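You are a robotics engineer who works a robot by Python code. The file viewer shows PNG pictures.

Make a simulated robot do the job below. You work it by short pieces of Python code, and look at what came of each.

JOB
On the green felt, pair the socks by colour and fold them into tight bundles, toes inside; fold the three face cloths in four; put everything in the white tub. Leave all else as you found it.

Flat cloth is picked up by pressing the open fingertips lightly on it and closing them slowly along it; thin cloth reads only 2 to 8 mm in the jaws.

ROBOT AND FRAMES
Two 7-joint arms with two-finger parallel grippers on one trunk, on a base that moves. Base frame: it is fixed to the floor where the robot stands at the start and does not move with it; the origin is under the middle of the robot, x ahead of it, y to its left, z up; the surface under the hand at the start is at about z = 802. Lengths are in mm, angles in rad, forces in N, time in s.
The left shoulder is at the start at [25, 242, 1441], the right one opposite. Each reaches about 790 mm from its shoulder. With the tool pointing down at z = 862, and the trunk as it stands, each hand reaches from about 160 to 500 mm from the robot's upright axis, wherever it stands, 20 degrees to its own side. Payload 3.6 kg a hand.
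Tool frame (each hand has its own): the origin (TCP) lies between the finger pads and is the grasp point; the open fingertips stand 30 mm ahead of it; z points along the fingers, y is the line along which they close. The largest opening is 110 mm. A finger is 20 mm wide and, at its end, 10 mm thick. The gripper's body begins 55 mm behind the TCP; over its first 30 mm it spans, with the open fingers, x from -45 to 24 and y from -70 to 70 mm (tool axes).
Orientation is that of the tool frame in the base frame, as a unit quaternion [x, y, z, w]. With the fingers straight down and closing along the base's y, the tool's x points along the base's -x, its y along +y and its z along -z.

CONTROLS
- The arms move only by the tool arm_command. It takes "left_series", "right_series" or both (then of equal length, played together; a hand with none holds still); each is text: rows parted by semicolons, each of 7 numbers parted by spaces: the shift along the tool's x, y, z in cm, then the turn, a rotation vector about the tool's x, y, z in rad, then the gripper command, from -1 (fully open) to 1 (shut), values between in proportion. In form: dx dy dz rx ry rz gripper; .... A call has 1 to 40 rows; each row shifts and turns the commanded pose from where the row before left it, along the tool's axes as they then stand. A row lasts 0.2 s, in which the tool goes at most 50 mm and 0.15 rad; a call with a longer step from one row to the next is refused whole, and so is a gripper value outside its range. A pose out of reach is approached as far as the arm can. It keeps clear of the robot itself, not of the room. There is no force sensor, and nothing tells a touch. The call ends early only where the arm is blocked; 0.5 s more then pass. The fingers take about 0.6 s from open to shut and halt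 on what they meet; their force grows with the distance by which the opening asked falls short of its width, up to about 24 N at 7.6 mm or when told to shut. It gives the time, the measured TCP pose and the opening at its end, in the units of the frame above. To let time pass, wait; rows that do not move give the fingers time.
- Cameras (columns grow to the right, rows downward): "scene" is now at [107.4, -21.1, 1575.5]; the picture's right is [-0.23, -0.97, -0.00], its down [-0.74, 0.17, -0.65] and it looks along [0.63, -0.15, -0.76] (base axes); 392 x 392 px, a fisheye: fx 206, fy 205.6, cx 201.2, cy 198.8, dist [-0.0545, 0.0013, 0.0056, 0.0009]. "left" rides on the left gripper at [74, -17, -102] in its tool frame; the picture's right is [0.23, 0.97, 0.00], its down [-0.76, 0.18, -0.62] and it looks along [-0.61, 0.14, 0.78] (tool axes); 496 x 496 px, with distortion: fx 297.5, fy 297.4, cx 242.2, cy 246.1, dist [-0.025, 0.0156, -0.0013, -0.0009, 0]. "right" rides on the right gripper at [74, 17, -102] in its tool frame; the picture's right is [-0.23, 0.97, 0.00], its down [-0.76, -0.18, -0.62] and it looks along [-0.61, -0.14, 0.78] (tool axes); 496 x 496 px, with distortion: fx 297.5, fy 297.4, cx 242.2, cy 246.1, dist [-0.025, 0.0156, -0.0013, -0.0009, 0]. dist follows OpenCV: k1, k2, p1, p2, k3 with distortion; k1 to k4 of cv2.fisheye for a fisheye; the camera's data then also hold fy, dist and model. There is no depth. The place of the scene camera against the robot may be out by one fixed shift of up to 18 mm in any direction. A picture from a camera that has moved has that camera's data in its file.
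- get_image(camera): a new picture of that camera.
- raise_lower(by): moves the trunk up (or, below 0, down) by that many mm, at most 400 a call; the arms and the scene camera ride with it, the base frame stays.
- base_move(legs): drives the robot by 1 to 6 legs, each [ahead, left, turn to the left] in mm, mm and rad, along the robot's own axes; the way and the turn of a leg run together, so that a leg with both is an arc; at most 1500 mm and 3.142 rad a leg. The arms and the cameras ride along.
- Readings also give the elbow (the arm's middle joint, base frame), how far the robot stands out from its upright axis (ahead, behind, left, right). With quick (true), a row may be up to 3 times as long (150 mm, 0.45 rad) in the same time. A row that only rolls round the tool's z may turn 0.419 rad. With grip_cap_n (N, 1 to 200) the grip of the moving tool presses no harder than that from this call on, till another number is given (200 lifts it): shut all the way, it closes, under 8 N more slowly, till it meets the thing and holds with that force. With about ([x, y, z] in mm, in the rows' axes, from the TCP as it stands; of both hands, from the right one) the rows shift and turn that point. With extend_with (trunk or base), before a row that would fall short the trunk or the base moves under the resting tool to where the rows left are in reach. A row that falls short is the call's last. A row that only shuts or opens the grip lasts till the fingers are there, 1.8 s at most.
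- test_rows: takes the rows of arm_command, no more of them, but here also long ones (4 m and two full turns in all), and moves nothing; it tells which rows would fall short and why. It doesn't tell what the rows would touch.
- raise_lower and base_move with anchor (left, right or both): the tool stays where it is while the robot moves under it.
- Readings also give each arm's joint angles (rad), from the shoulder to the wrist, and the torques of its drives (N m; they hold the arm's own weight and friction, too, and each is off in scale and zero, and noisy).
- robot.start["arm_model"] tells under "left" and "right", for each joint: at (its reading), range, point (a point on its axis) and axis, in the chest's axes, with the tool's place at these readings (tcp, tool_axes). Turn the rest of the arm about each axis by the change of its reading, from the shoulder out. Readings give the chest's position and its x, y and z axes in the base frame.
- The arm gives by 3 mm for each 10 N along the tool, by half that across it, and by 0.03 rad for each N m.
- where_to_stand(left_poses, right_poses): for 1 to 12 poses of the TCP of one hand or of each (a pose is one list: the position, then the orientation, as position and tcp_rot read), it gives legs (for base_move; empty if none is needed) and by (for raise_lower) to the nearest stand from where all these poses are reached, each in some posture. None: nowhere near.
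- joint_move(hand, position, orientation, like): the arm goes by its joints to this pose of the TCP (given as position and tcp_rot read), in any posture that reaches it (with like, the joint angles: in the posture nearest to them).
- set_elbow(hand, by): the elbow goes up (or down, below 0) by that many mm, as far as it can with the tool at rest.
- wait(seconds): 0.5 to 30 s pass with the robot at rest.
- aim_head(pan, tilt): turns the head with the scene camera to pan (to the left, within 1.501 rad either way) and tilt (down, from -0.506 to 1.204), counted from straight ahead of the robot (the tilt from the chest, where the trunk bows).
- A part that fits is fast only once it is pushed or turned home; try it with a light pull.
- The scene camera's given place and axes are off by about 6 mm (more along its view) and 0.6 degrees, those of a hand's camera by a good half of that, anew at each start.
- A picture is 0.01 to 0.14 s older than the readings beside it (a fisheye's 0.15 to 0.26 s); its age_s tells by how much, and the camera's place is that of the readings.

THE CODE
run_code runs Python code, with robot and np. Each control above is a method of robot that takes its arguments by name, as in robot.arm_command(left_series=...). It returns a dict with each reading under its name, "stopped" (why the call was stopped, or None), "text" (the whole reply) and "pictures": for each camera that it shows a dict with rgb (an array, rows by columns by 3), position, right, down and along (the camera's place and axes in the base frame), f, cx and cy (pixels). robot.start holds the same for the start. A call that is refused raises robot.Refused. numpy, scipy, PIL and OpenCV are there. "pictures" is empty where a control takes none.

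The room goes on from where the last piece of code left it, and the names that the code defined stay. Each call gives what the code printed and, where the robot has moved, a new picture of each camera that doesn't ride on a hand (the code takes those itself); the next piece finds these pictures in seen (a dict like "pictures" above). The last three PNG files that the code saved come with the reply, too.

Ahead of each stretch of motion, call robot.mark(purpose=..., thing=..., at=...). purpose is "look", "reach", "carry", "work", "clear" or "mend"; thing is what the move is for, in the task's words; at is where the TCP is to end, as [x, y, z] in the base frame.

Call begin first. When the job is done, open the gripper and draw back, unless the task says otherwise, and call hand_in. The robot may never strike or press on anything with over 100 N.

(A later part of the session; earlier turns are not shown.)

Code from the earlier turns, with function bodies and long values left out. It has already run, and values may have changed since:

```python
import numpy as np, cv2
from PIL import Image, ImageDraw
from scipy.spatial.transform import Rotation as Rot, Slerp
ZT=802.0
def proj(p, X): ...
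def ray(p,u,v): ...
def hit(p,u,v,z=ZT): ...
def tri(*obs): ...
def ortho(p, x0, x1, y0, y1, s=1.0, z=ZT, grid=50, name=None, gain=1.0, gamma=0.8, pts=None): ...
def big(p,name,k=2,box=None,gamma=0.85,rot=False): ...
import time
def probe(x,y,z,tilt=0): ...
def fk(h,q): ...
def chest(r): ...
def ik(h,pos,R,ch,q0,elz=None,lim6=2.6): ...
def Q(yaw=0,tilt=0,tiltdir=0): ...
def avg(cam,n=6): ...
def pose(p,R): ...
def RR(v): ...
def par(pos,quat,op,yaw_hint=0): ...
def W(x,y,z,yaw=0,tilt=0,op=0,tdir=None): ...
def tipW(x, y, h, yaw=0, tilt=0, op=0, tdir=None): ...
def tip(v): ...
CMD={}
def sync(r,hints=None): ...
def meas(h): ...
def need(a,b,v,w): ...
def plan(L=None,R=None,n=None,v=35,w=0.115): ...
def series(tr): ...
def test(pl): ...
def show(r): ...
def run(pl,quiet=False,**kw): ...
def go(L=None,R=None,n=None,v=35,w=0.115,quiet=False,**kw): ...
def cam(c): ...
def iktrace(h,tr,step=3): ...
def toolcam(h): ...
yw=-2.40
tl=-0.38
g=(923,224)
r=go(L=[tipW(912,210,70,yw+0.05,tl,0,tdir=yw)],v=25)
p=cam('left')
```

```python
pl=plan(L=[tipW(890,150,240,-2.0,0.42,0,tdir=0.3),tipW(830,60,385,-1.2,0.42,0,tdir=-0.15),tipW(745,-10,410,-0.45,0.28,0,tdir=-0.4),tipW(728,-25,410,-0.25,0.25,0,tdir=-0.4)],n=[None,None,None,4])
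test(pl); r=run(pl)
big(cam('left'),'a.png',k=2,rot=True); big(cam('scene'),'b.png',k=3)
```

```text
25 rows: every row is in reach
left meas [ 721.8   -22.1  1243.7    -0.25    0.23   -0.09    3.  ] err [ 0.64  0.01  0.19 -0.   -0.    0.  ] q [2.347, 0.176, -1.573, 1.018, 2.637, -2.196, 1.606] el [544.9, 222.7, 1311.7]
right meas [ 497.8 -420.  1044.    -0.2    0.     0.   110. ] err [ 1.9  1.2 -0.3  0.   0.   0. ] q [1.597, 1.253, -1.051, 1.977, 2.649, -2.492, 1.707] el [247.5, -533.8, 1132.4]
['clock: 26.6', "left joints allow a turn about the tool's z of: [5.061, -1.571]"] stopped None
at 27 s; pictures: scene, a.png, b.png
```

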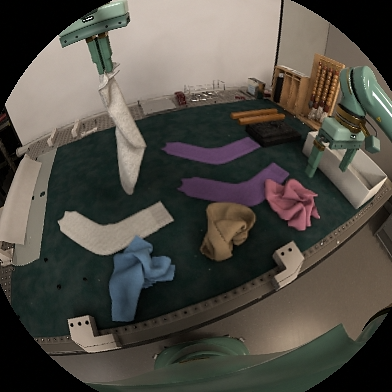

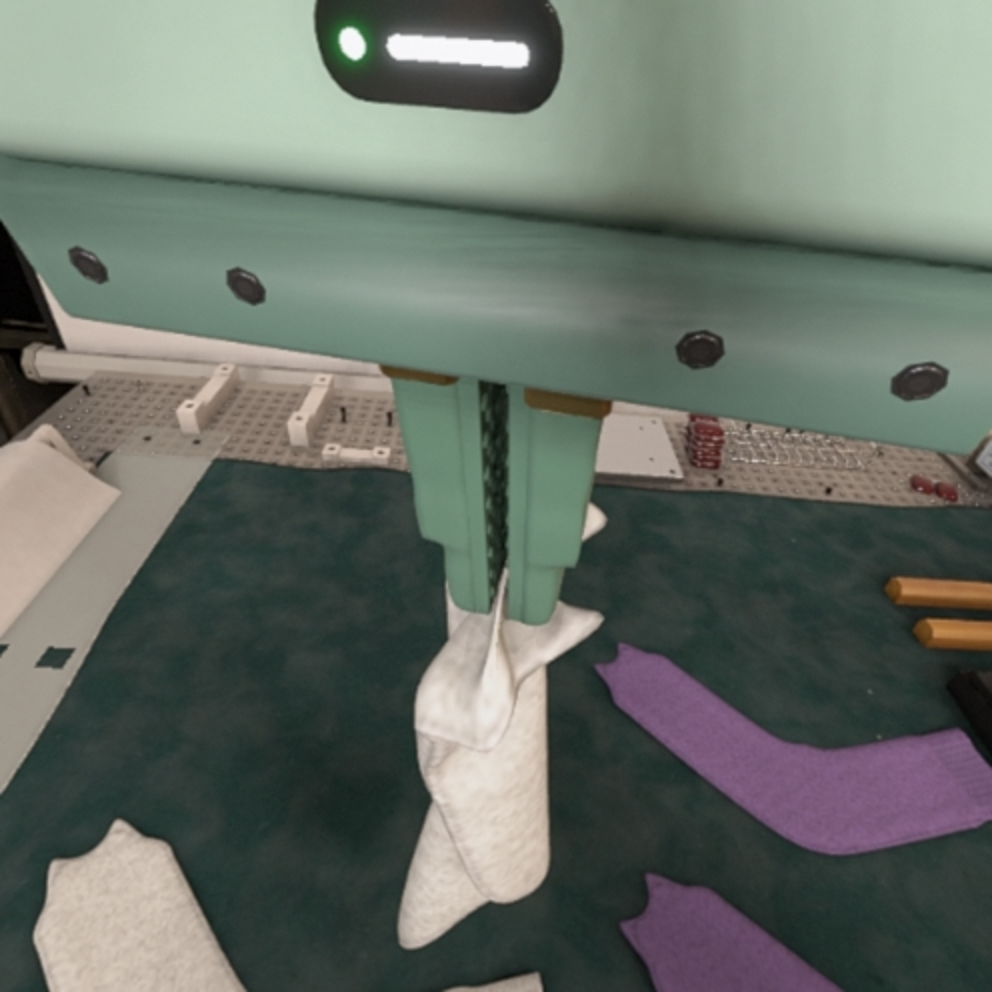

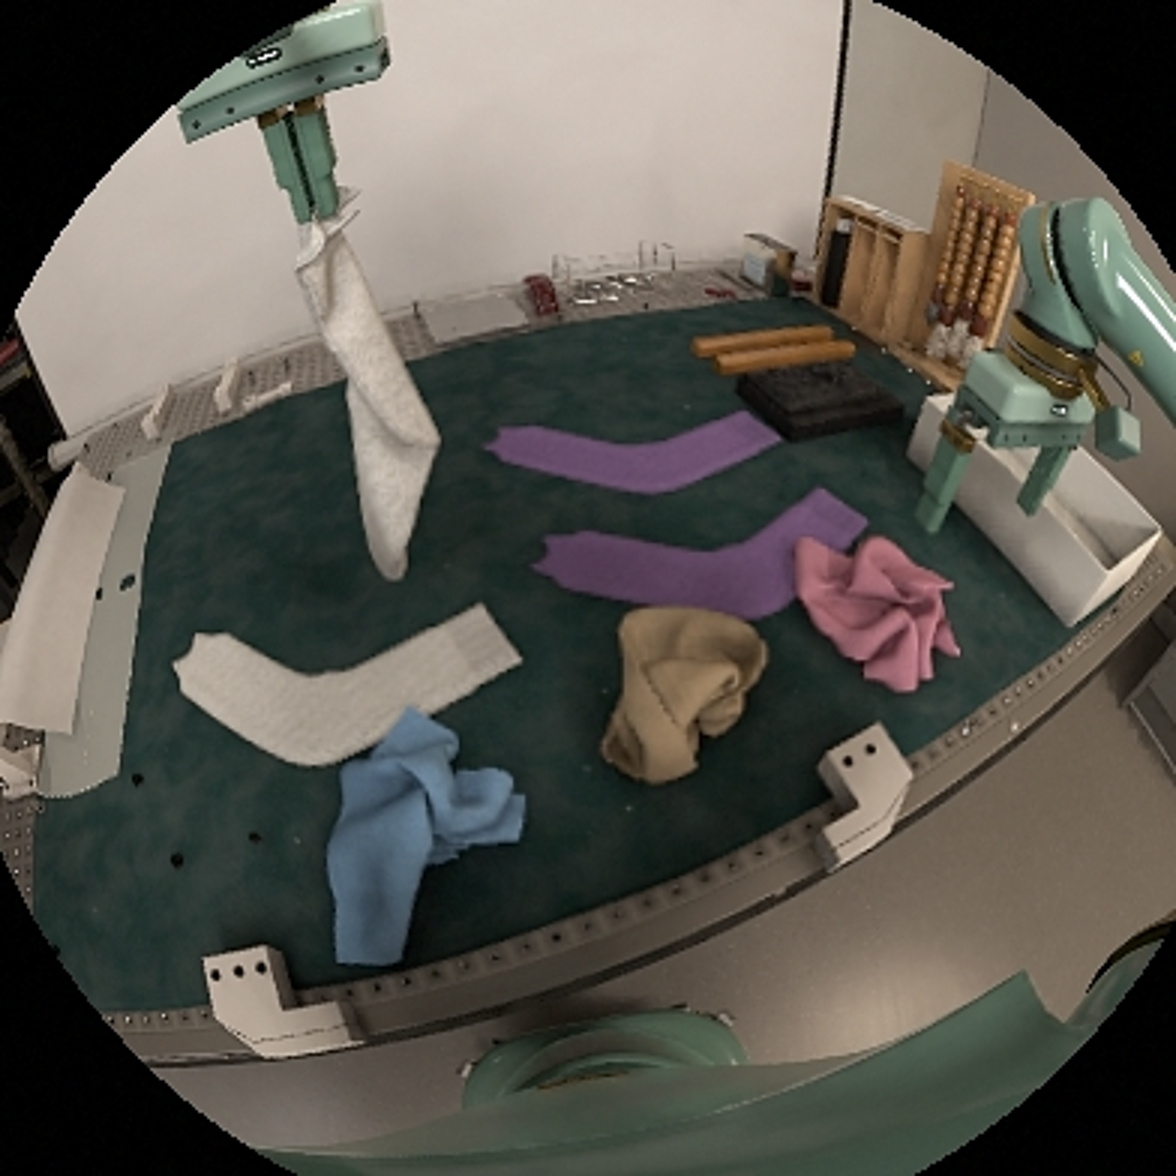

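```python
Sa=avg('scene',8); La=cam('left')
a=big(Sa,None,k=7,box=(85,55,175,205),gamma=1.3); b=big(La,None,k=4.5,box=(200,10,320,243),rot=True,gamma=1.8)
def side(ims,name):
    Wd=sum(i.width for i in ims); H=max(i.height for i in ims); I=Image.new('RGB',(Wd,H)); x=0
    for i in ims: I.paste(i,(x,0)); x+=i.width
    I.save(name)
side([a,b],'a.png')
print(tri((Sa,131,192),(La,496-207,496-473)))
print(tri((Sa,146,147),(La,496-270,496-440)))
```

```text
(array([743.61,   1.96, 868.31]), [4.3094145537539434, 4.3094145537539355])
(array([ 735.27,  -64.07, 1001.6 ]), [6.688134924787237, 6.68813492478719])
at 31 s; pictures: a.png
```

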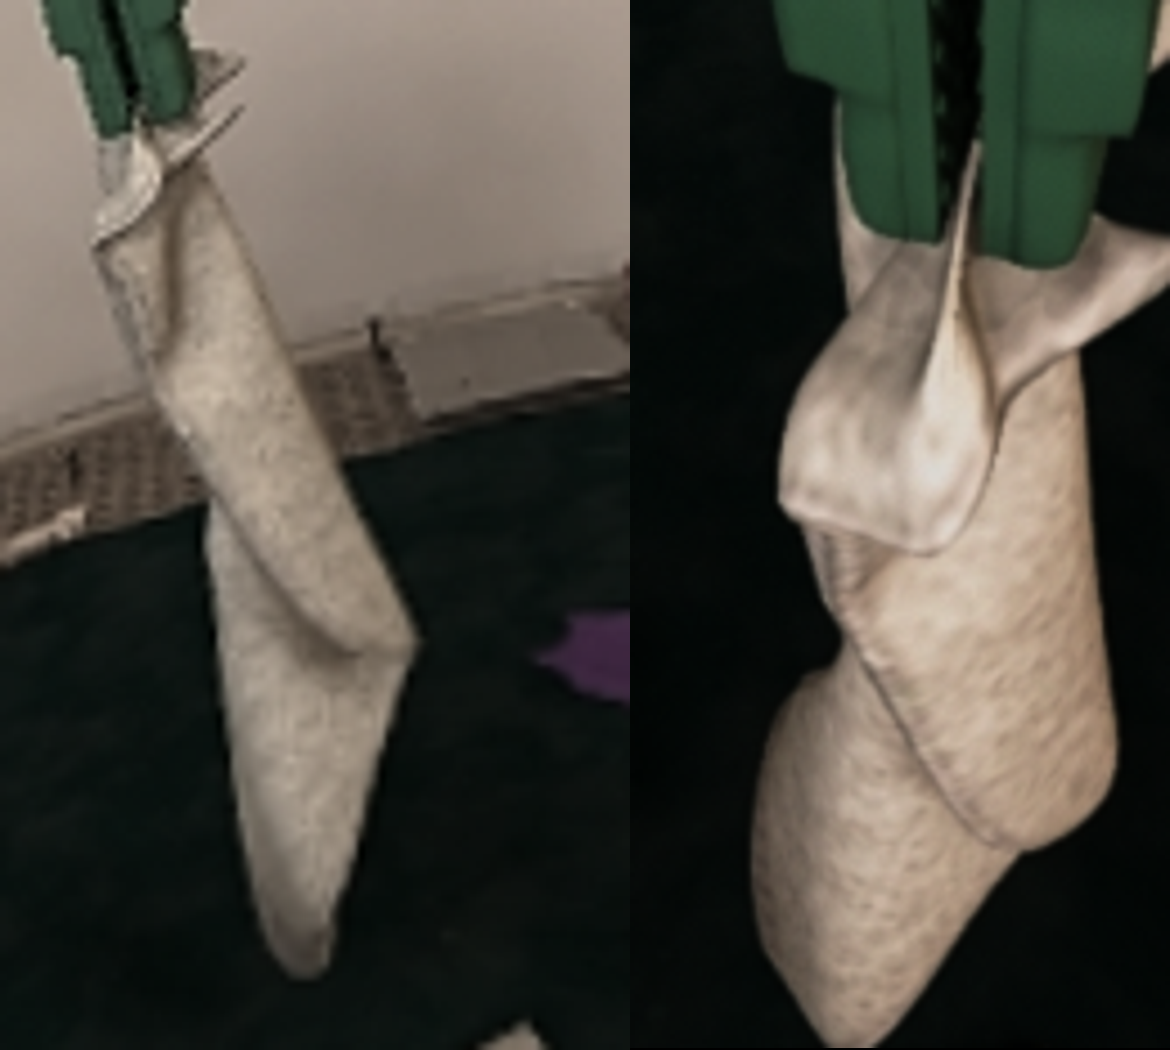

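```python
import shutil; print(shutil.which('gcc'),shutil.which('cc'))
simlib=r'''
import scipy.sparse as sp
def build(X,tris):
    E={}
    for t in tris:
        for a,b,c in ((0,1,2),(1,2,0),(2,0,1)):
            E.setdefault(tuple(sorted((t[a],t[b]))),[]).append(t[c])
    ed=np.array(list(E)); L0=np.linalg.norm(X[ed[:,0]]-X[ed[:,1]],axis=1)
    n=len(X); m=np.zeros(n); area=lambda a,b,c:0.5*np.linalg.norm(np.cross(X[b]-X[a],X[c]-X[a]))
    for t in tris: m[list(t)]+=area(*t)/3
    K=np.zeros((n,n)); cot=lambda u,v:np.dot(u,v)/np.linalg.norm(np.cross(u,v))
    for (a,b),o in E.items():
        if len(o)<2: continue
        c,d=o; e0=X[b]-X[a]
        c01=cot(e0,X[c]-X[a]);c02=cot(e0,X[d]-X[a]);c03=cot(-e0,X[c]-X[b]);c04=cot(-e0,X[d]-X[b])
        k=np.array([c03+c04,c01+c02,-c01-c03,-c02-c04]); idx=[a,b,c,d]
        K[np.ix_(idx,idx)]+=np.outer(k,k)/(area(a,b,c)+area(a,b,d))
    D=np.zeros((len(ed),n)); D[np.arange(len(ed)),ed[:,0]]=1; D[np.arange(len(ed)),ed[:,1]]=-1
    return dict(X=X,tris=np.array(tris),L0=L0,m=m,K=sp.csr_matrix(K),D=sp.csr_matrix(D),DT=sp.csr_matrix(D.T))
def simulate(M,x,pins,T,Lb=20,mu=0.8,damp=4,dt=4e-4,v=None):
    g=9810; m=M['m'][:,None]; ks=np.percentile(M['m'],10)*0.45/dt**2; B=g*Lb**3
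    x=x.copy(); v=np.zeros_like(x) if v is None else v; N=int(T/dt)
    ts=np.linspace(0,T,int(T/0.02)+1); PP=[pins(t) for t in ts]; idx=PP[0][0]; PP=np.array([p[1] for p in PP])
    for i in range(N):
        d=M['D']@x; l=np.sqrt((d*d).sum(1))[:,None]; u=d/l; dv=((M['D']@v)*u).sum(1)[:,None]
        f=-(M['DT']@(u*(ks*(l-M['L0'][:,None])+ks*dt*0.3*dv)))-B*(M['K']@(x+0.002*v))
        v=v*(1-damp*dt)+f/m*dt; v[:,2]-=g*dt
        pen=(ZT+2-x[:,2])/dt-v[:,2]; c=pen>0
        if c.any():
            vt=np.hypot(v[c,0],v[c,1])+1e-9; v[c,:2]*=np.maximum(0,1-mu*pen[c]/vt)[:,None]; v[c,2]+=pen[c]
        if len(idx):
            s=(i+1)/N*(len(ts)-1); k=min(int(s),len(ts)-2); v[idx]=(PP[k]+(PP[k+1]-PP[k])*(s-k)-x[idx])/dt
        x+=v*dt
    return x
'''
open('sim.py','w').write(simlib); exec(simlib)
# rest shape = near white sock
d1=np.array([-0.17,0.985]); a1=np.arctan2(d1[1],d1[0]); a2=np.arctan2(0.69,0.72)
ss=np.linspace(0,385,19); fine=np.linspace(0,385,771); ang=a1+(a2-a1)*np.clip((fine-150)/85,0,1)
cl=np.array([705,-95])+np.cumsum(np.c_[np.cos(ang),np.sin(ang)]*0.5,0)
X=[]
for s_ in ss:
    k=int(round(s_*2)); w_=np.interp(s_,[0,60,180,345,385],[82,88,96,90,50]); nrm=np.array([np.sin(ang[k]),-np.cos(ang[k])])
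    for j in range(5): X.append([*(cl[k]+nrm*w_*(j-2)/4),ZT+2])
X=np.array(X); print(cl[-1])
tris=[]
for i in range(18):
    for j in range(4):
        a,b,c_,d=i*5+j,i*5+j+1,i*5+j+5,i*5+j+6
        tris+= [(a,b,d),(a,d,c_)] if (i+j)%2 else [(a,b,c_),(b,d,c_)]
MS=build(X,tris)
def drawmesh(I,uv,tris,col=(255,0,0,200)):
    d=ImageDraw.Draw(I,'RGBA')
    for t in tris: d.line([tuple(uv[k]) for k in [*t,t[0]]],fill=col)
def pinsock(v):
    R=RR(v); o=tip(v)
    return [16*5+2,17*5+2,17*5+1], np.array([o+R.apply([0,3,19]),o+R.apply([0,0,-2]),o+R.apply([18,0,3])])
# start: hanging, heel bulged toward -y
v0=CMD['left']; R=RR(v0); o=tip(v0); gpt=X[17*5+2]; fd=np.array([0.72,0.69]); fn=np.array([0.69,-0.72])
loc=X[:,:2]-gpt[:2]; al=loc@fd; ac=loc@fn
x0=o+np.outer(-ac,R.apply([1,0,0]))+np.outer(al,[0,0,1])+np.outer(-25*np.exp(-((al+170)/60)**2)*(1-np.tile(np.arange(5),19)/4),R.apply([0,1,0]))
ims=[]; H={}
t0=time.time()
for Lb in [13,18,24]:
    H[Lb]=simulate(MS,x0,lambda t:pinsock(v0),3,Lb=Lb)
    I=big(Sa,None,k=6,box=(90,55,170,205)); drawmesh(I,(proj(Sa,H[Lb]+[-10,5,0])-[90,55]+0.5)*6,tris); ims.append(I)
    print(Lb,H[Lb][[0,2,4,45,49]])
print(time.time()-t0); side(ims,'a.png')
```

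```text
None None
[813.45 234.58]
13 [[ 710.65  -26.23  865.95]
 [ 675.6   -26.12  887.07]
 [ 640.8   -31.49  908.08]
 [ 757.03   12.43 1027.41]
 [ 718.32  -32.07 1059.08]]
18 [[ 699.19  -45.11  868.19]
 [ 683.04  -75.24  890.73]
 [ 670.   -106.93  913.23]
 [ 772.39   22.86 1033.32]
 [ 720.58  -40.09 1059.68]]
<string>:25: RuntimeWarning: overflow encountered in multiply
<string>:26: RuntimeWarning: invalid value encountered in multiply
24 [[nan nan nan]
 [nan nan nan]
 [nan nan nan]
 [nan nan nan]
 [nan nan nan]]
1.1686720848083496
at 31 s; pictures: a.png
```

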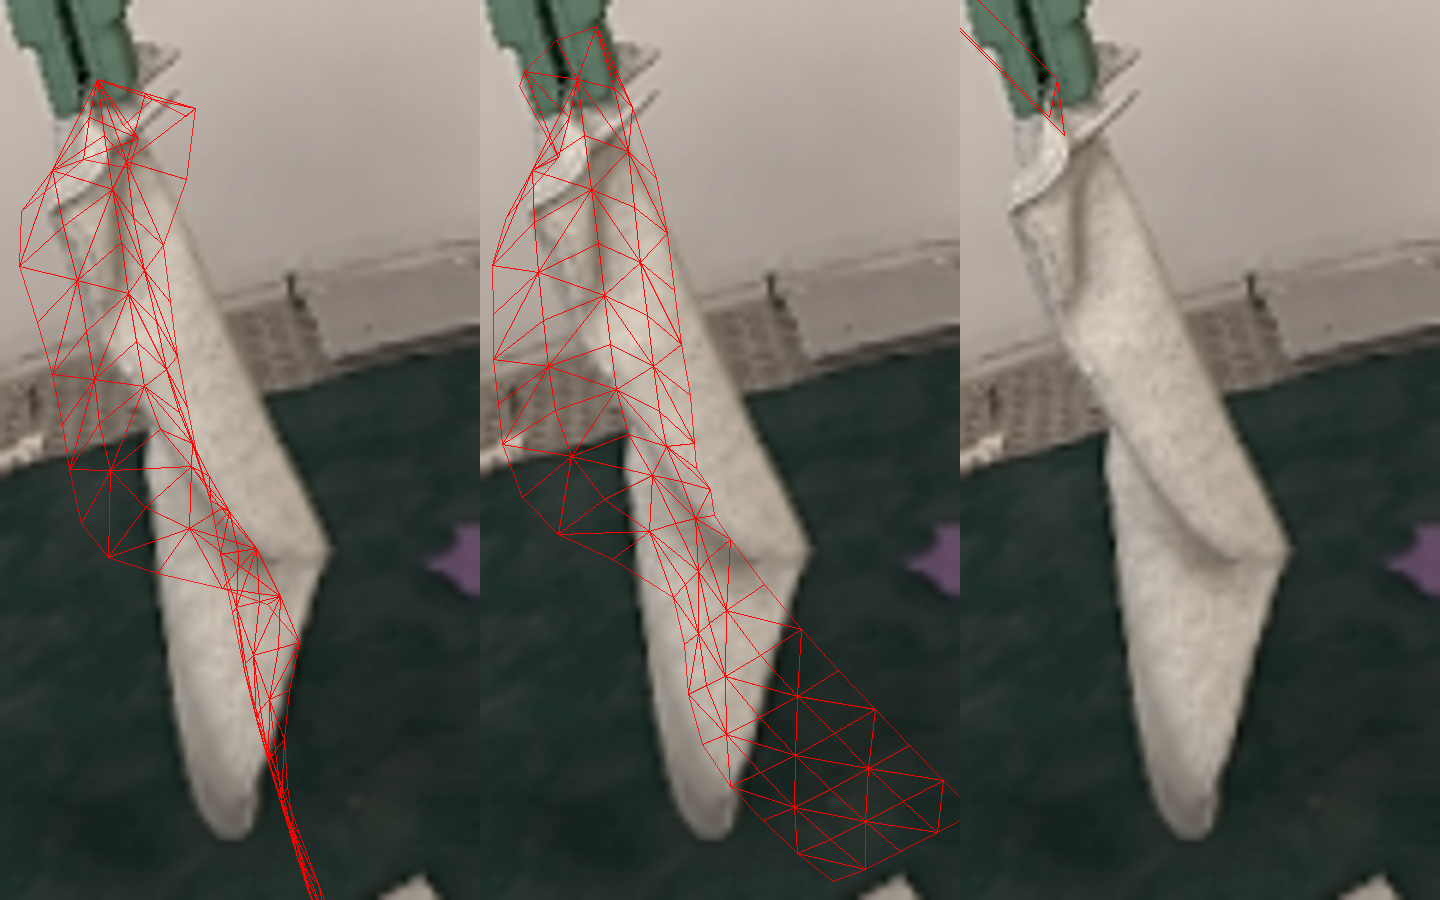

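```python
def mksock(nl=26,nw=6):
    ss=np.linspace(0,400,nl); fine=np.linspace(0,400,801); ang=a1+(a2-a1)*np.clip((fine-155)/85,0,1)
    cl=np.array([705,-95])+np.cumsum(np.c_[np.cos(ang),np.sin(ang)]*0.5,0); X=[]
    for s_ in ss:
        k=int(round(s_*2)); w_=np.interp(s_,[0,60,180,365,400],[82,88,96,90,70]); nrm=np.array([np.sin(ang[k]),-np.cos(ang[k])])
        for j in range(nw): X.append([*(cl[k]+nrm*w_*(j/(nw-1)-.5)),ZT+2])
    tris=[]
    for i in range(nl-1):
        for j in range(nw-1):
            a,b,c_,d=i*nw+j,i*nw+j+1,(i+1)*nw+j,(i+1)*nw+j+1
            tris+= [(a,b,d),(a,d,c_)] if (i+j)%2 else [(a,b,c_),(b,d,c_)]
    return build(np.array(X),tris)
MS=mksock(); X=MS['X']; tris=MS['tris']; nw=6
pi_=[23*6+2,23*6+3,22*6+2,22*6+3]; gpt=X[pi_[:2]].mean(0)
loc=X[:,:2]-gpt[:2]; al=loc@fd; ac=loc@fn
def pinsock(v):
    o=tip(v); Ry=Rot.from_euler('z',v[3])
    return pi_, o+np.outer(ac[pi_],Ry.apply([1,0,0]))+np.outer(al[pi_]+10,[0,0,1])
Ry=Rot.from_euler('z',v0[3]); ims=[]; H={}
for Lb,amp in [(10,-15),(14,-15),(19,-15),(14,15)]:
    x0=o+np.outer(ac,Ry.apply([1,0,0]))+np.outer(al+10,[0,0,1])+np.outer(amp*np.exp(-((al+170)/60)**2)*(1-np.tile(np.arange(6),26)/5),Ry.apply([0,1,0]))
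    H[Lb,amp]=h_=simulate(MS,x0,lambda t:pinsock(v0),4,Lb=Lb,dt=1.5e-4,damp=8)
    I=big(Sa,None,k=5,box=(90,55,170,205)); drawmesh(I,(proj(Sa,h_+[-10,5,0])-[90,55]+0.5)*5,tris); ims.append(I)
    print(Lb,h_[[0,5,72,77]])
side(ims,'a.png')
```

```text
10 [[ 783.36  -46.24  880.25]
 [ 724.41  -90.45  916.04]
 [ 699.71    2.73 1028.91]
 [ 768.02  -42.27 1073.24]]
14 [[ 788.99   -9.78  882.16]
 [ 819.6   -74.84  921.36]
 [ 693.54  -42.94 1027.93]
 [ 773.04  -21.79 1073.24]]
19 [[ 798.08  -53.82  884.57]
 [ 793.24 -123.74  927.09]
 [ 696.15   -8.62 1028.77]
 [ 770.44  -47.55 1074.63]]
14 [[ 781.2   -64.45  882.79]
 [ 827.79   -9.45  921.7 ]
 [ 705.35    2.69 1027.36]
 [ 770.29  -48.56 1074.2 ]]
at 31 s; pictures: a.png
```

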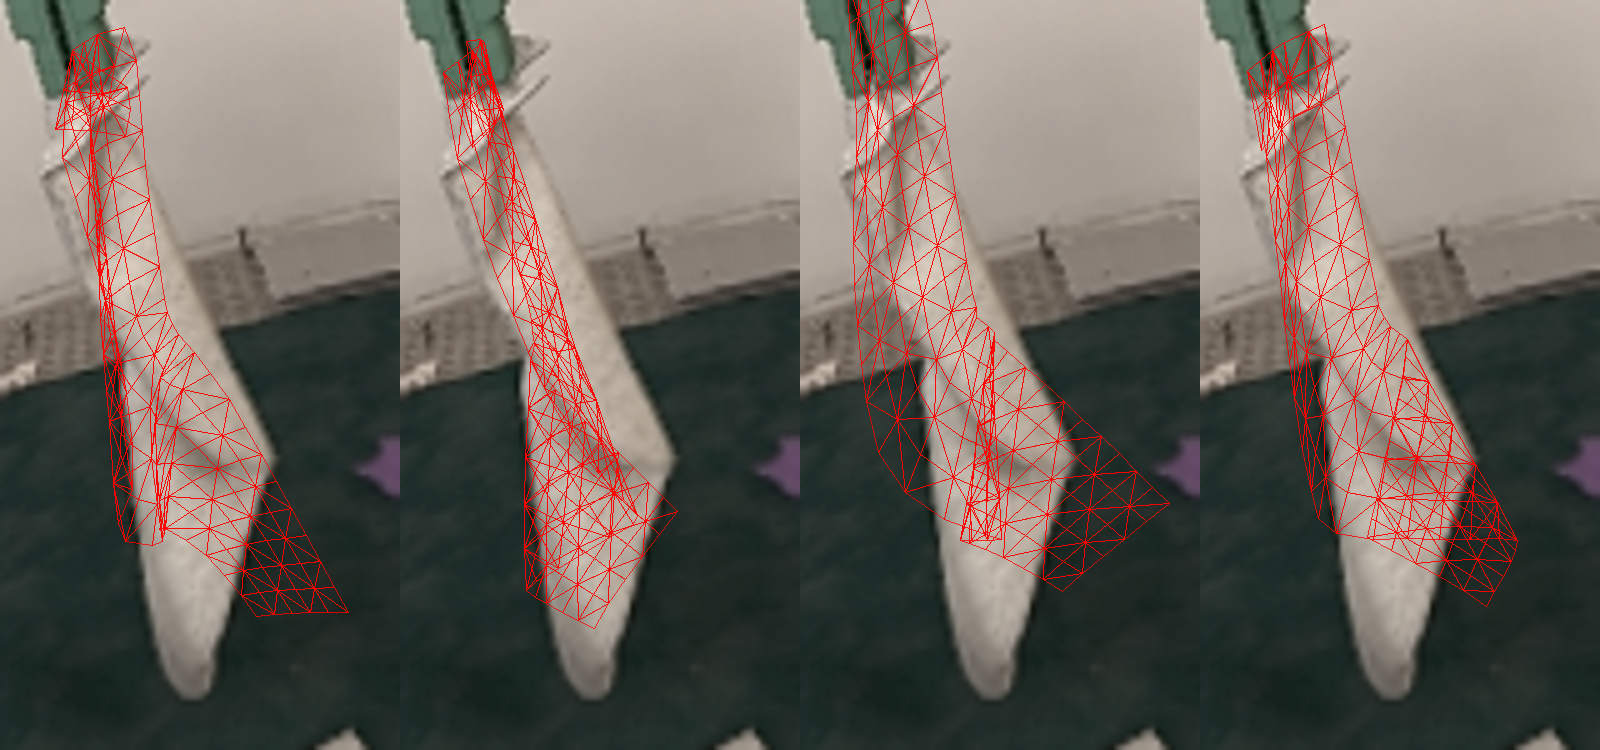

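```python
pl=plan(L=[tipW(680,-100,385,-0.7,0.25,0,tdir=-0.7),tipW(665,-120,368,-0.95,0.25,0,tdir=-0.8)],n=[6,4])
test(pl); r=run(pl)
Sa=avg('scene',6); La=cam('left')
big(La,'b.png',k=2,rot=True,gamma=1.2); big(Sa,'a.png',k=5,box=(60,40,260,260),gamma=1.1)
```

```text
10 rows: every row is in reach
left meas [ 660.   -114.5  1200.6    -0.95    0.17   -0.18    3.  ] err [ 0.17  0.18 -0.91 -0.   -0.   -0.  ] q [2.197, 0.037, -1.374, 1.131, 2.498, -2.14, 1.152] el [555.8, 176.2, 1274.1]
right meas [ 497.9 -420.1 1043.9   -0.2    0.     0.   110. ] err [ 2.   1.1 -0.4  0.   0.   0. ] q [1.597, 1.253, -1.051, 1.977, 2.649, -2.492, 1.707] el [247.5, -533.8, 1132.4]
['clock: 33.5', "left joints allow a turn about the tool's z of: [4.538, -2.269]"] stopped None
at 34 s; pictures: scene, b.png, a.png
```

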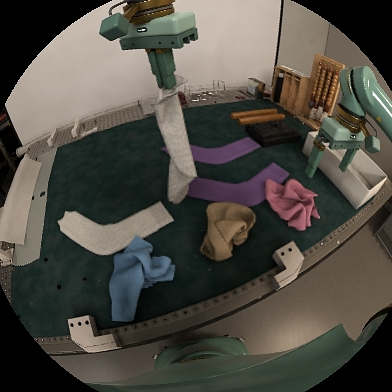

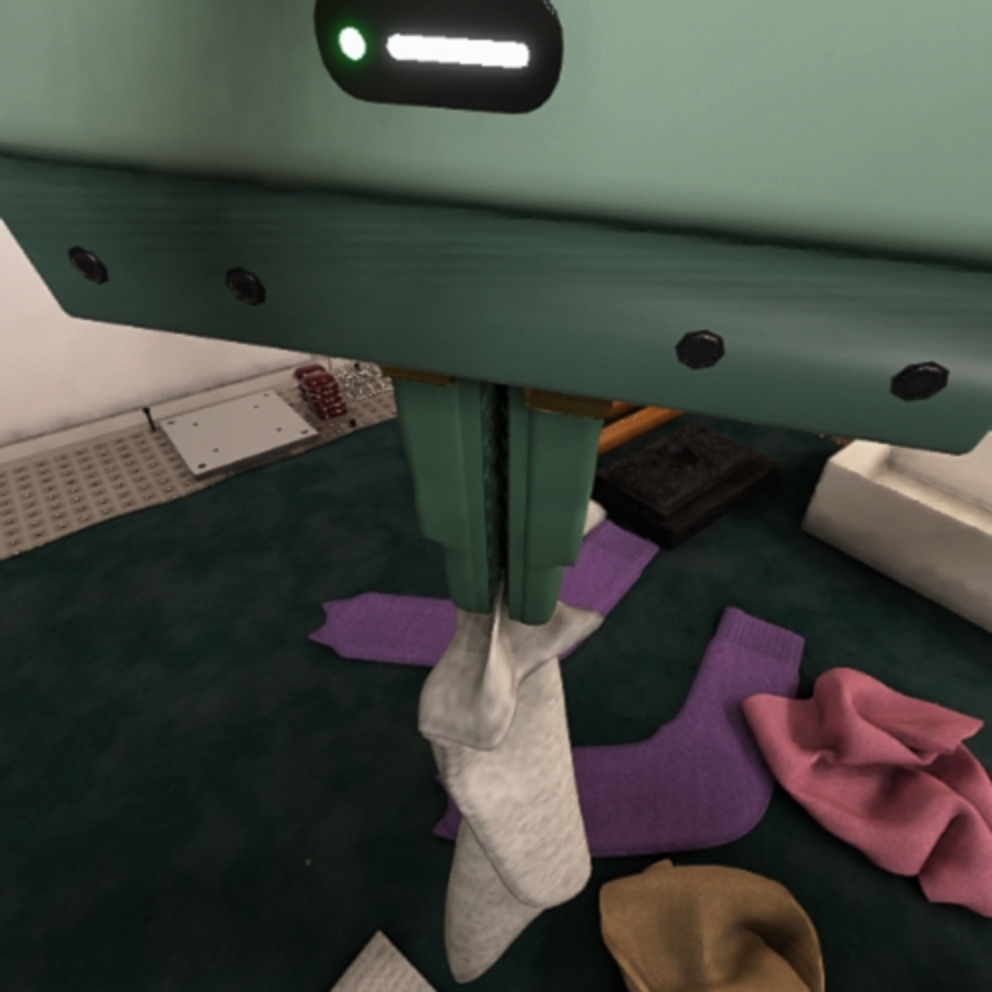

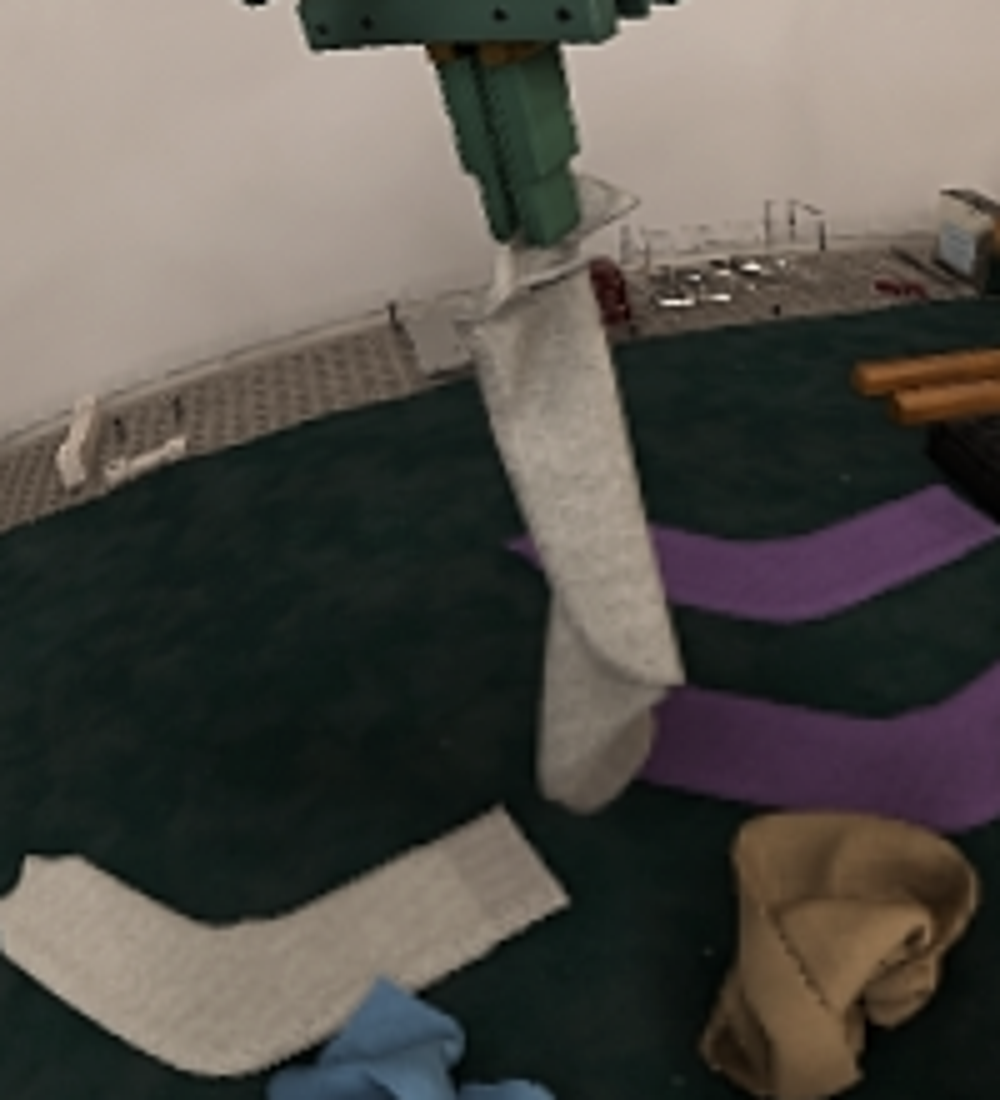

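```python
print(tri((Sa,172,200.6),(La,496-232,496-490)))
pl=plan(L=[tipW(680,-100,325,-0.95,0.22,0,tdir=-0.8),tipW(682,-35,265,-0.9,0.15,0,tdir=-0.8),tipW(678,15,225,-0.85,0.1,0,tdir=-0.8)],v=25)
r=run(pl)
Sa=avg('scene',4); La=cam('left')
big(La,'b.png',k=2,rot=True,gamma=1.2); big(Sa,'a.png',k=5,box=(40,60,240,280),gamma=1.1)
```

```text
(array([ 675.  , -102.02,  857.5 ]), [1.4924910603536645, 1.492491060353638])
left meas [ 673.1    17.   1057.5    -0.85    0.07   -0.07    3.  ] err [-2.81 -0.15 -0.35 -0.   -0.    0.  ] q [1.96, 0.468, -1.492, 1.646, 2.381, -2.018, 1.213] el [583.6, 304.1, 1199.3]
right meas [ 497.8 -420.2 1043.9   -0.2    0.     0.   110. ] err [ 1.9  1.  -0.4  0.   0.   0. ] q [1.597, 1.253, -1.051, 1.977, 2.649, -2.492, 1.707] el [247.5, -533.8, 1132.4]
['clock: 37.1', "left joints allow a turn about the tool's z of: [4.712, -2.443]"] stopped None
at 38 s; pictures: scene, b.png, a.png
```

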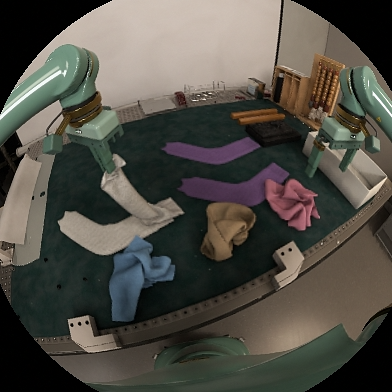

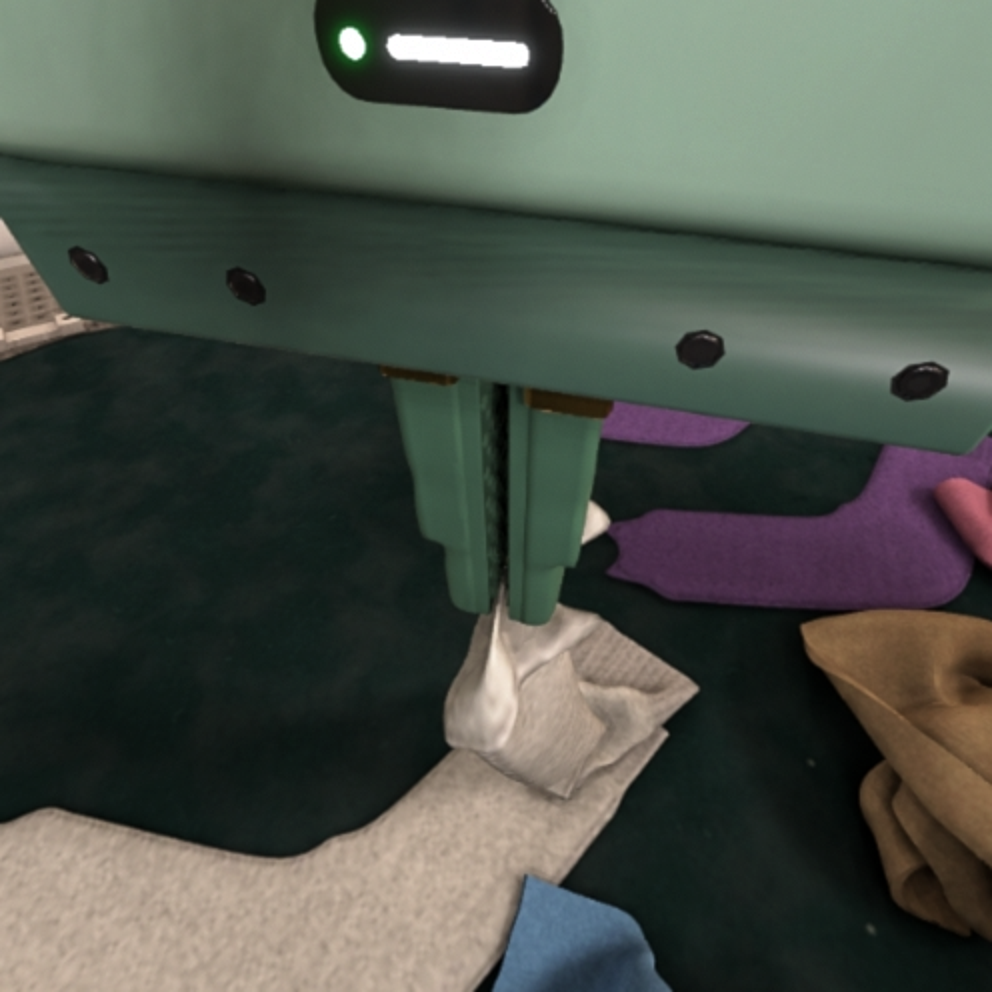

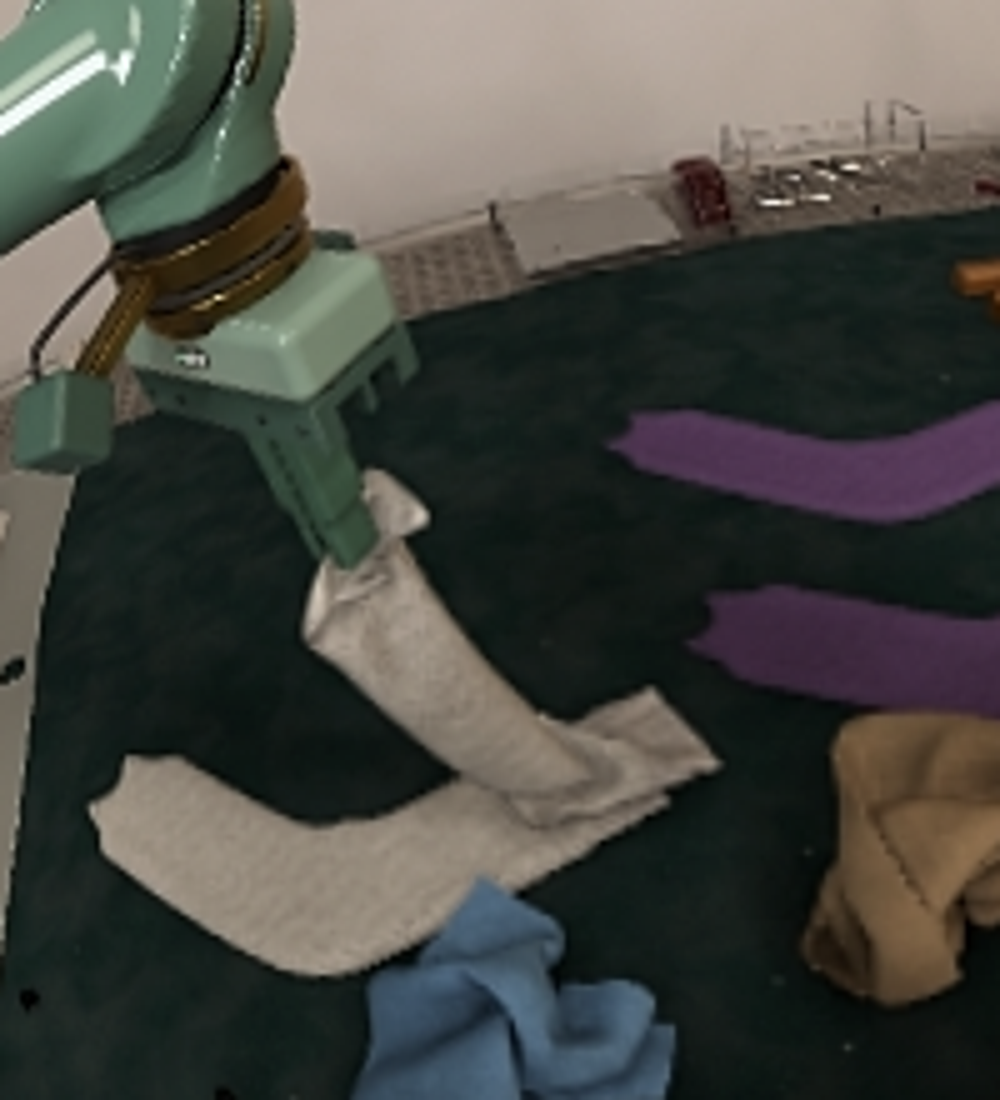

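```python
pl=plan(L=[tipW(672,95,180,-0.7,0.05,0,tdir=-0.8),tipW(685,150,135,-0.7,0,0),tipW(725,178,90,-0.75,0,0)],v=25)
r=run(pl)
Sa=avg('scene',4); La=cam('left')
big(La,'b.png',k=2,rot=True,gamma=1.2); ortho(Sa,550,900,-200,350,s=2,name='a.png',gamma=1.1)
```

```text
left meas [722.   179.2  922.9   -0.75  -0.     0.01   3.  ] err [-3.    1.2   0.9   0.   -0.    0.01] q [1.651, 0.829, -1.494, 1.665, 2.117, -1.925, 0.908] el [550.5, 409.8, 1113.4]
right meas [ 498.  -420.  1043.9   -0.2   -0.     0.   110. ] err [ 2.1  1.2 -0.4  0.  -0.   0. ] q [1.599, 1.253, -1.051, 1.977, 2.649, -2.492, 1.707] el [247.5, -533.8, 1132.4]
['clock: 40.7', "left joints allow a turn about the tool's z of: [4.363, -2.269]"] stopped None
at 41 s; pictures: scene, b.png, a.png
```

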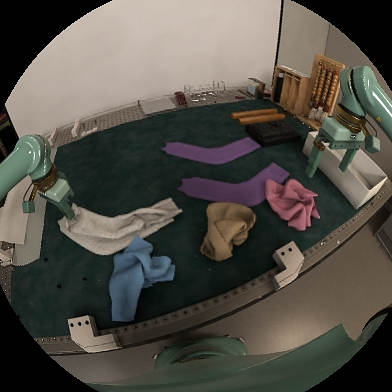

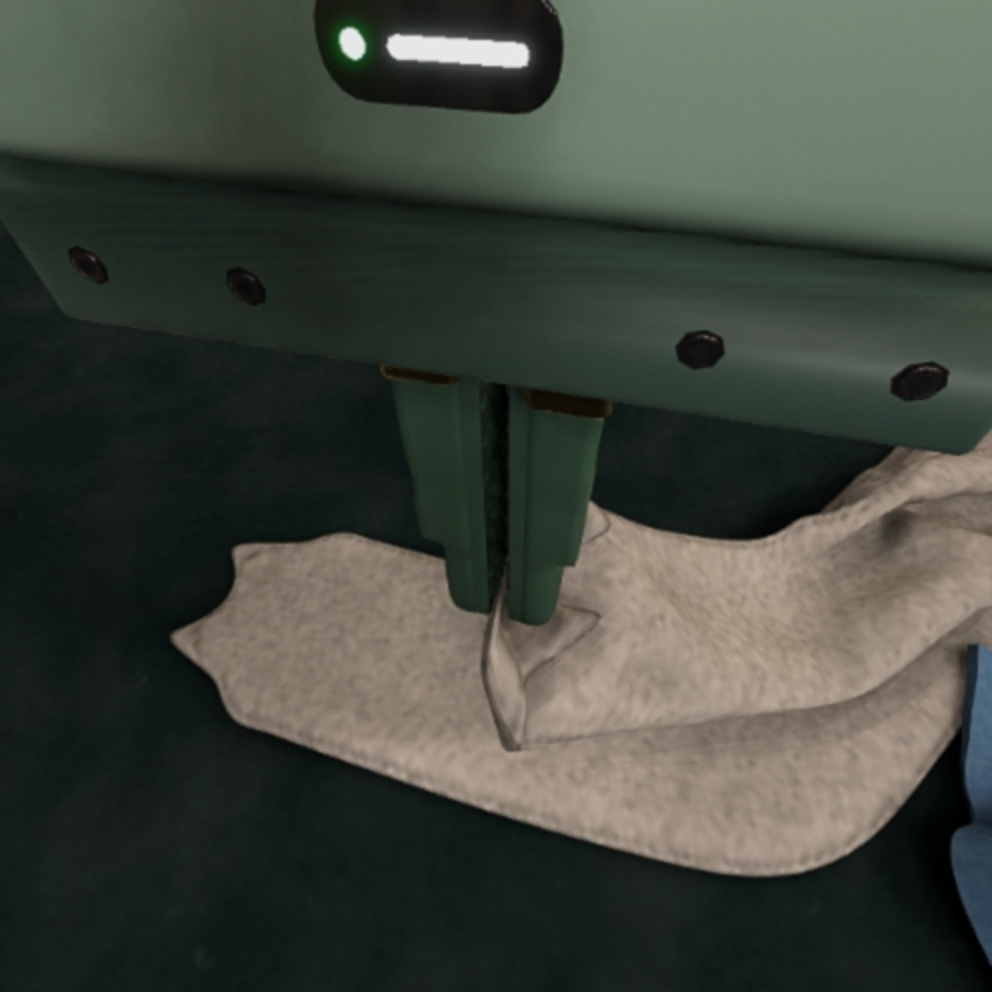

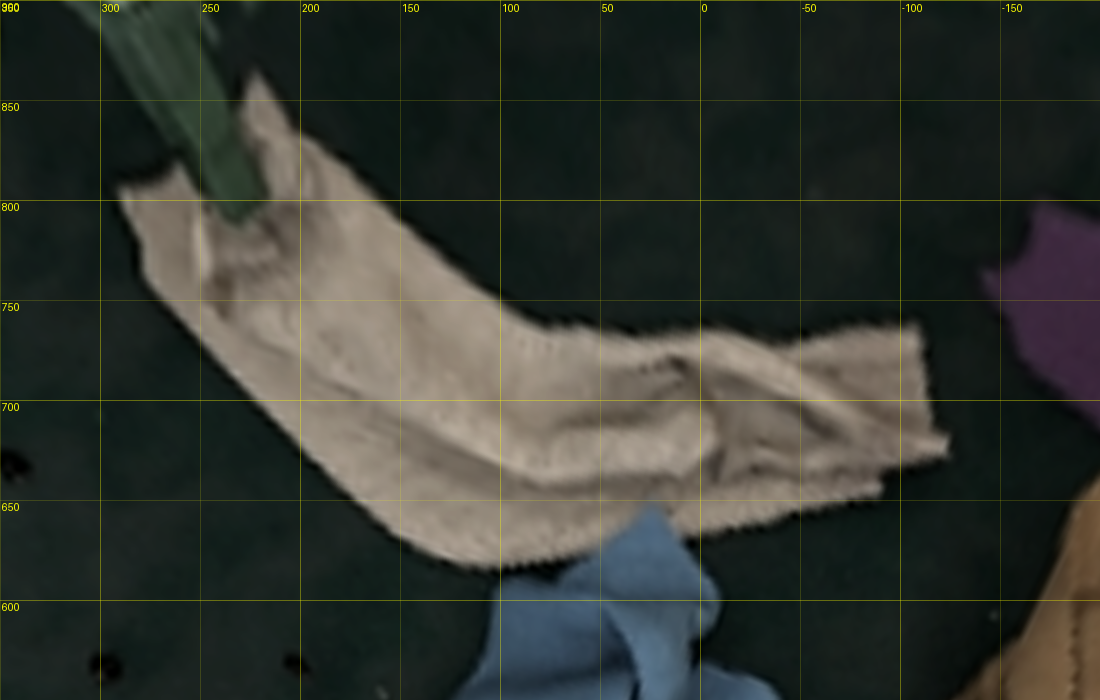

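```python
pl=plan(L=[tipW(755,208,50,-0.8,0,0),tipW(781,228,14,-0.8,0,0)],v=20)
r=run(pl)
Sa=avg('scene',6); La=cam('left')
big(La,'b.png',k=2,rot=True,gamma=1.2); ortho(Sa,550,900,-200,350,s=2,name='a.png',gamma=1.1); big(Sa,'c.png',k=8,box=(45,180,195,270),gamma=1.2)
```

```text
left meas [779.9  229.7  845.8   -0.79  -0.     0.     3.  ] err [-1.1   1.7  -0.2   0.01 -0.    0.  ] q [1.471, 0.787, -1.424, 1.333, 1.932, -1.768, 0.496] el [549.6, 401.5, 1071.9]
right meas [ 497.8 -420.  1044.    -0.2    0.     0.   110. ] err [ 1.9  1.2 -0.3  0.   0.   0. ] q [1.599, 1.253, -1.051, 1.977, 2.649, -2.492, 1.707] el [247.5, -533.8, 1132.4]
['clock: 42.5', "left joints allow a turn about the tool's z of: [3.491, -2.618]"] stopped None
at 42 s; pictures: scene, b.png, a.png, c.png
```

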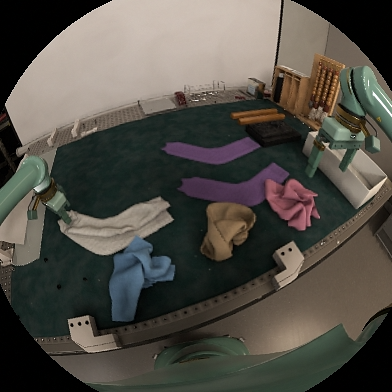

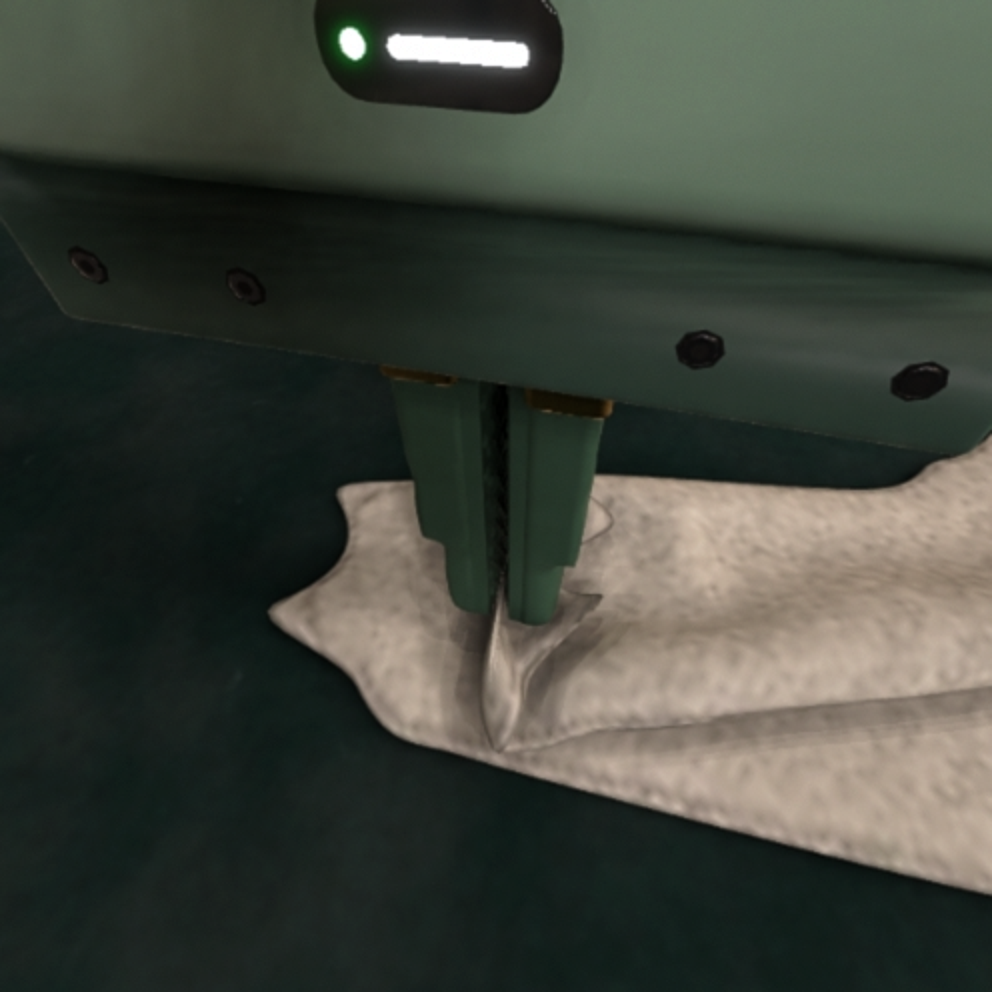

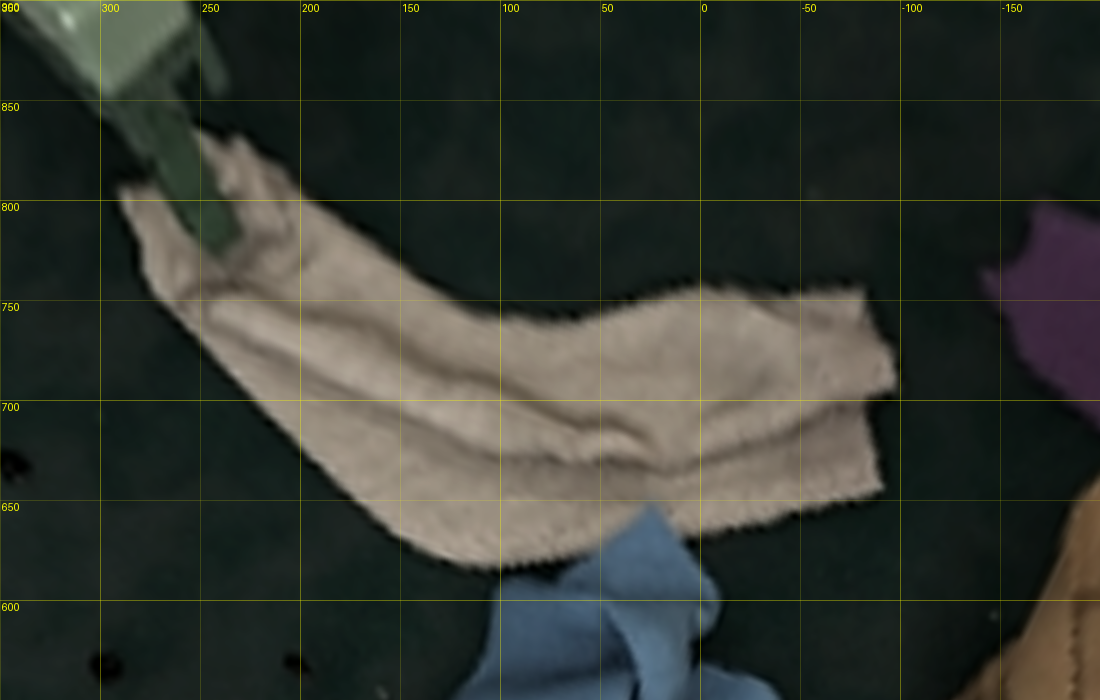

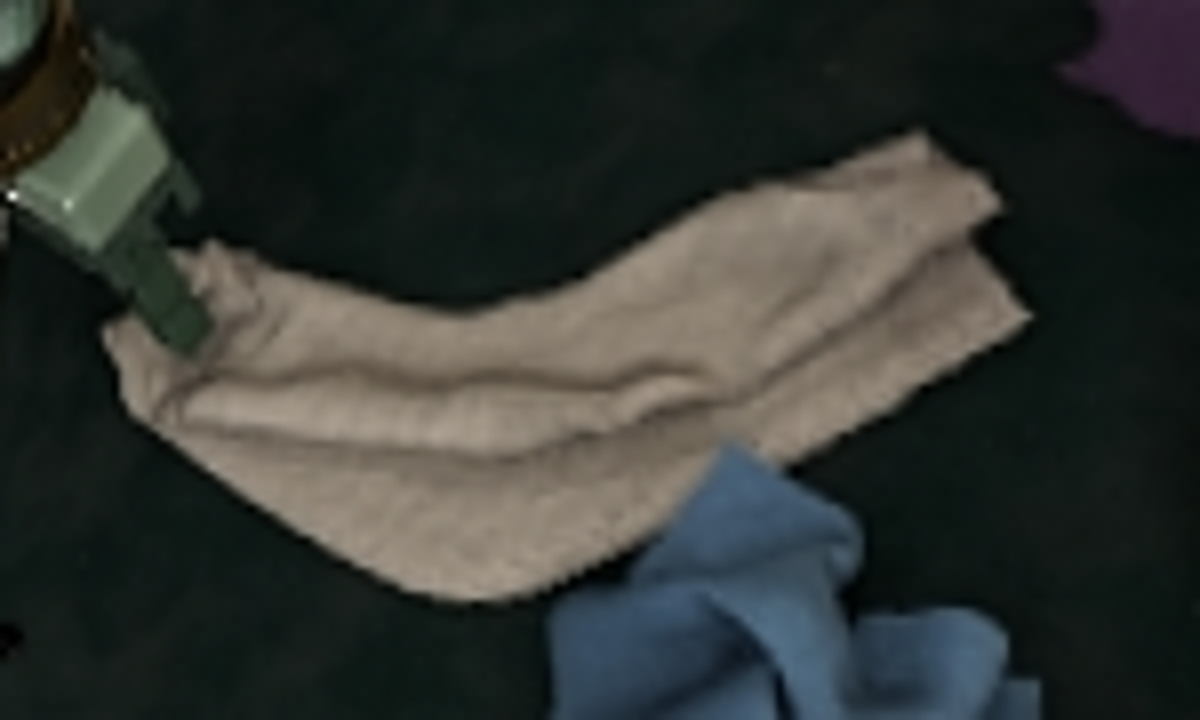

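```python
robot.mark(purpose="reach",thing="upper white sock's edge",at=[685,40,840])
pl=plan(R=[tipW(600,-200,200,0.8,0,70),tipW(680,-40,150,1.45,0,45)])
test(pl); r=run(pl)
Ra=cam('right')
big(Ra,'b.png',k=2,rot=True,gamma=1.2); ortho(Ra,580,880,-150,300,s=2.5,name='a.png',gamma=1.3,z=805)
```

```text
15 rows: every row is in reach
left meas [780.3  230.   846.    -0.79  -0.     0.     3.  ] err [-0.7   2.    0.    0.01 -0.    0.  ] q [1.473, 0.787, -1.422, 1.333, 1.934, -1.77, 0.496] el [549.6, 401.5, 1071.9]
right meas [679.7  -36.8  981.3    1.45  -0.01   0.    45.  ] err [-0.3   3.2  -0.7  -0.   -0.01  0.  ] q [1.574, -0.045, -1.15, 1.194, 2.154, -2.423, 0.419] el [493.6, -245.4, 1091.1]
['clock: 46.0', "right joints allow a turn about the tool's z of: [3.316, -3.665]"] stopped None
at 46 s; pictures: scene, b.png, a.png
```

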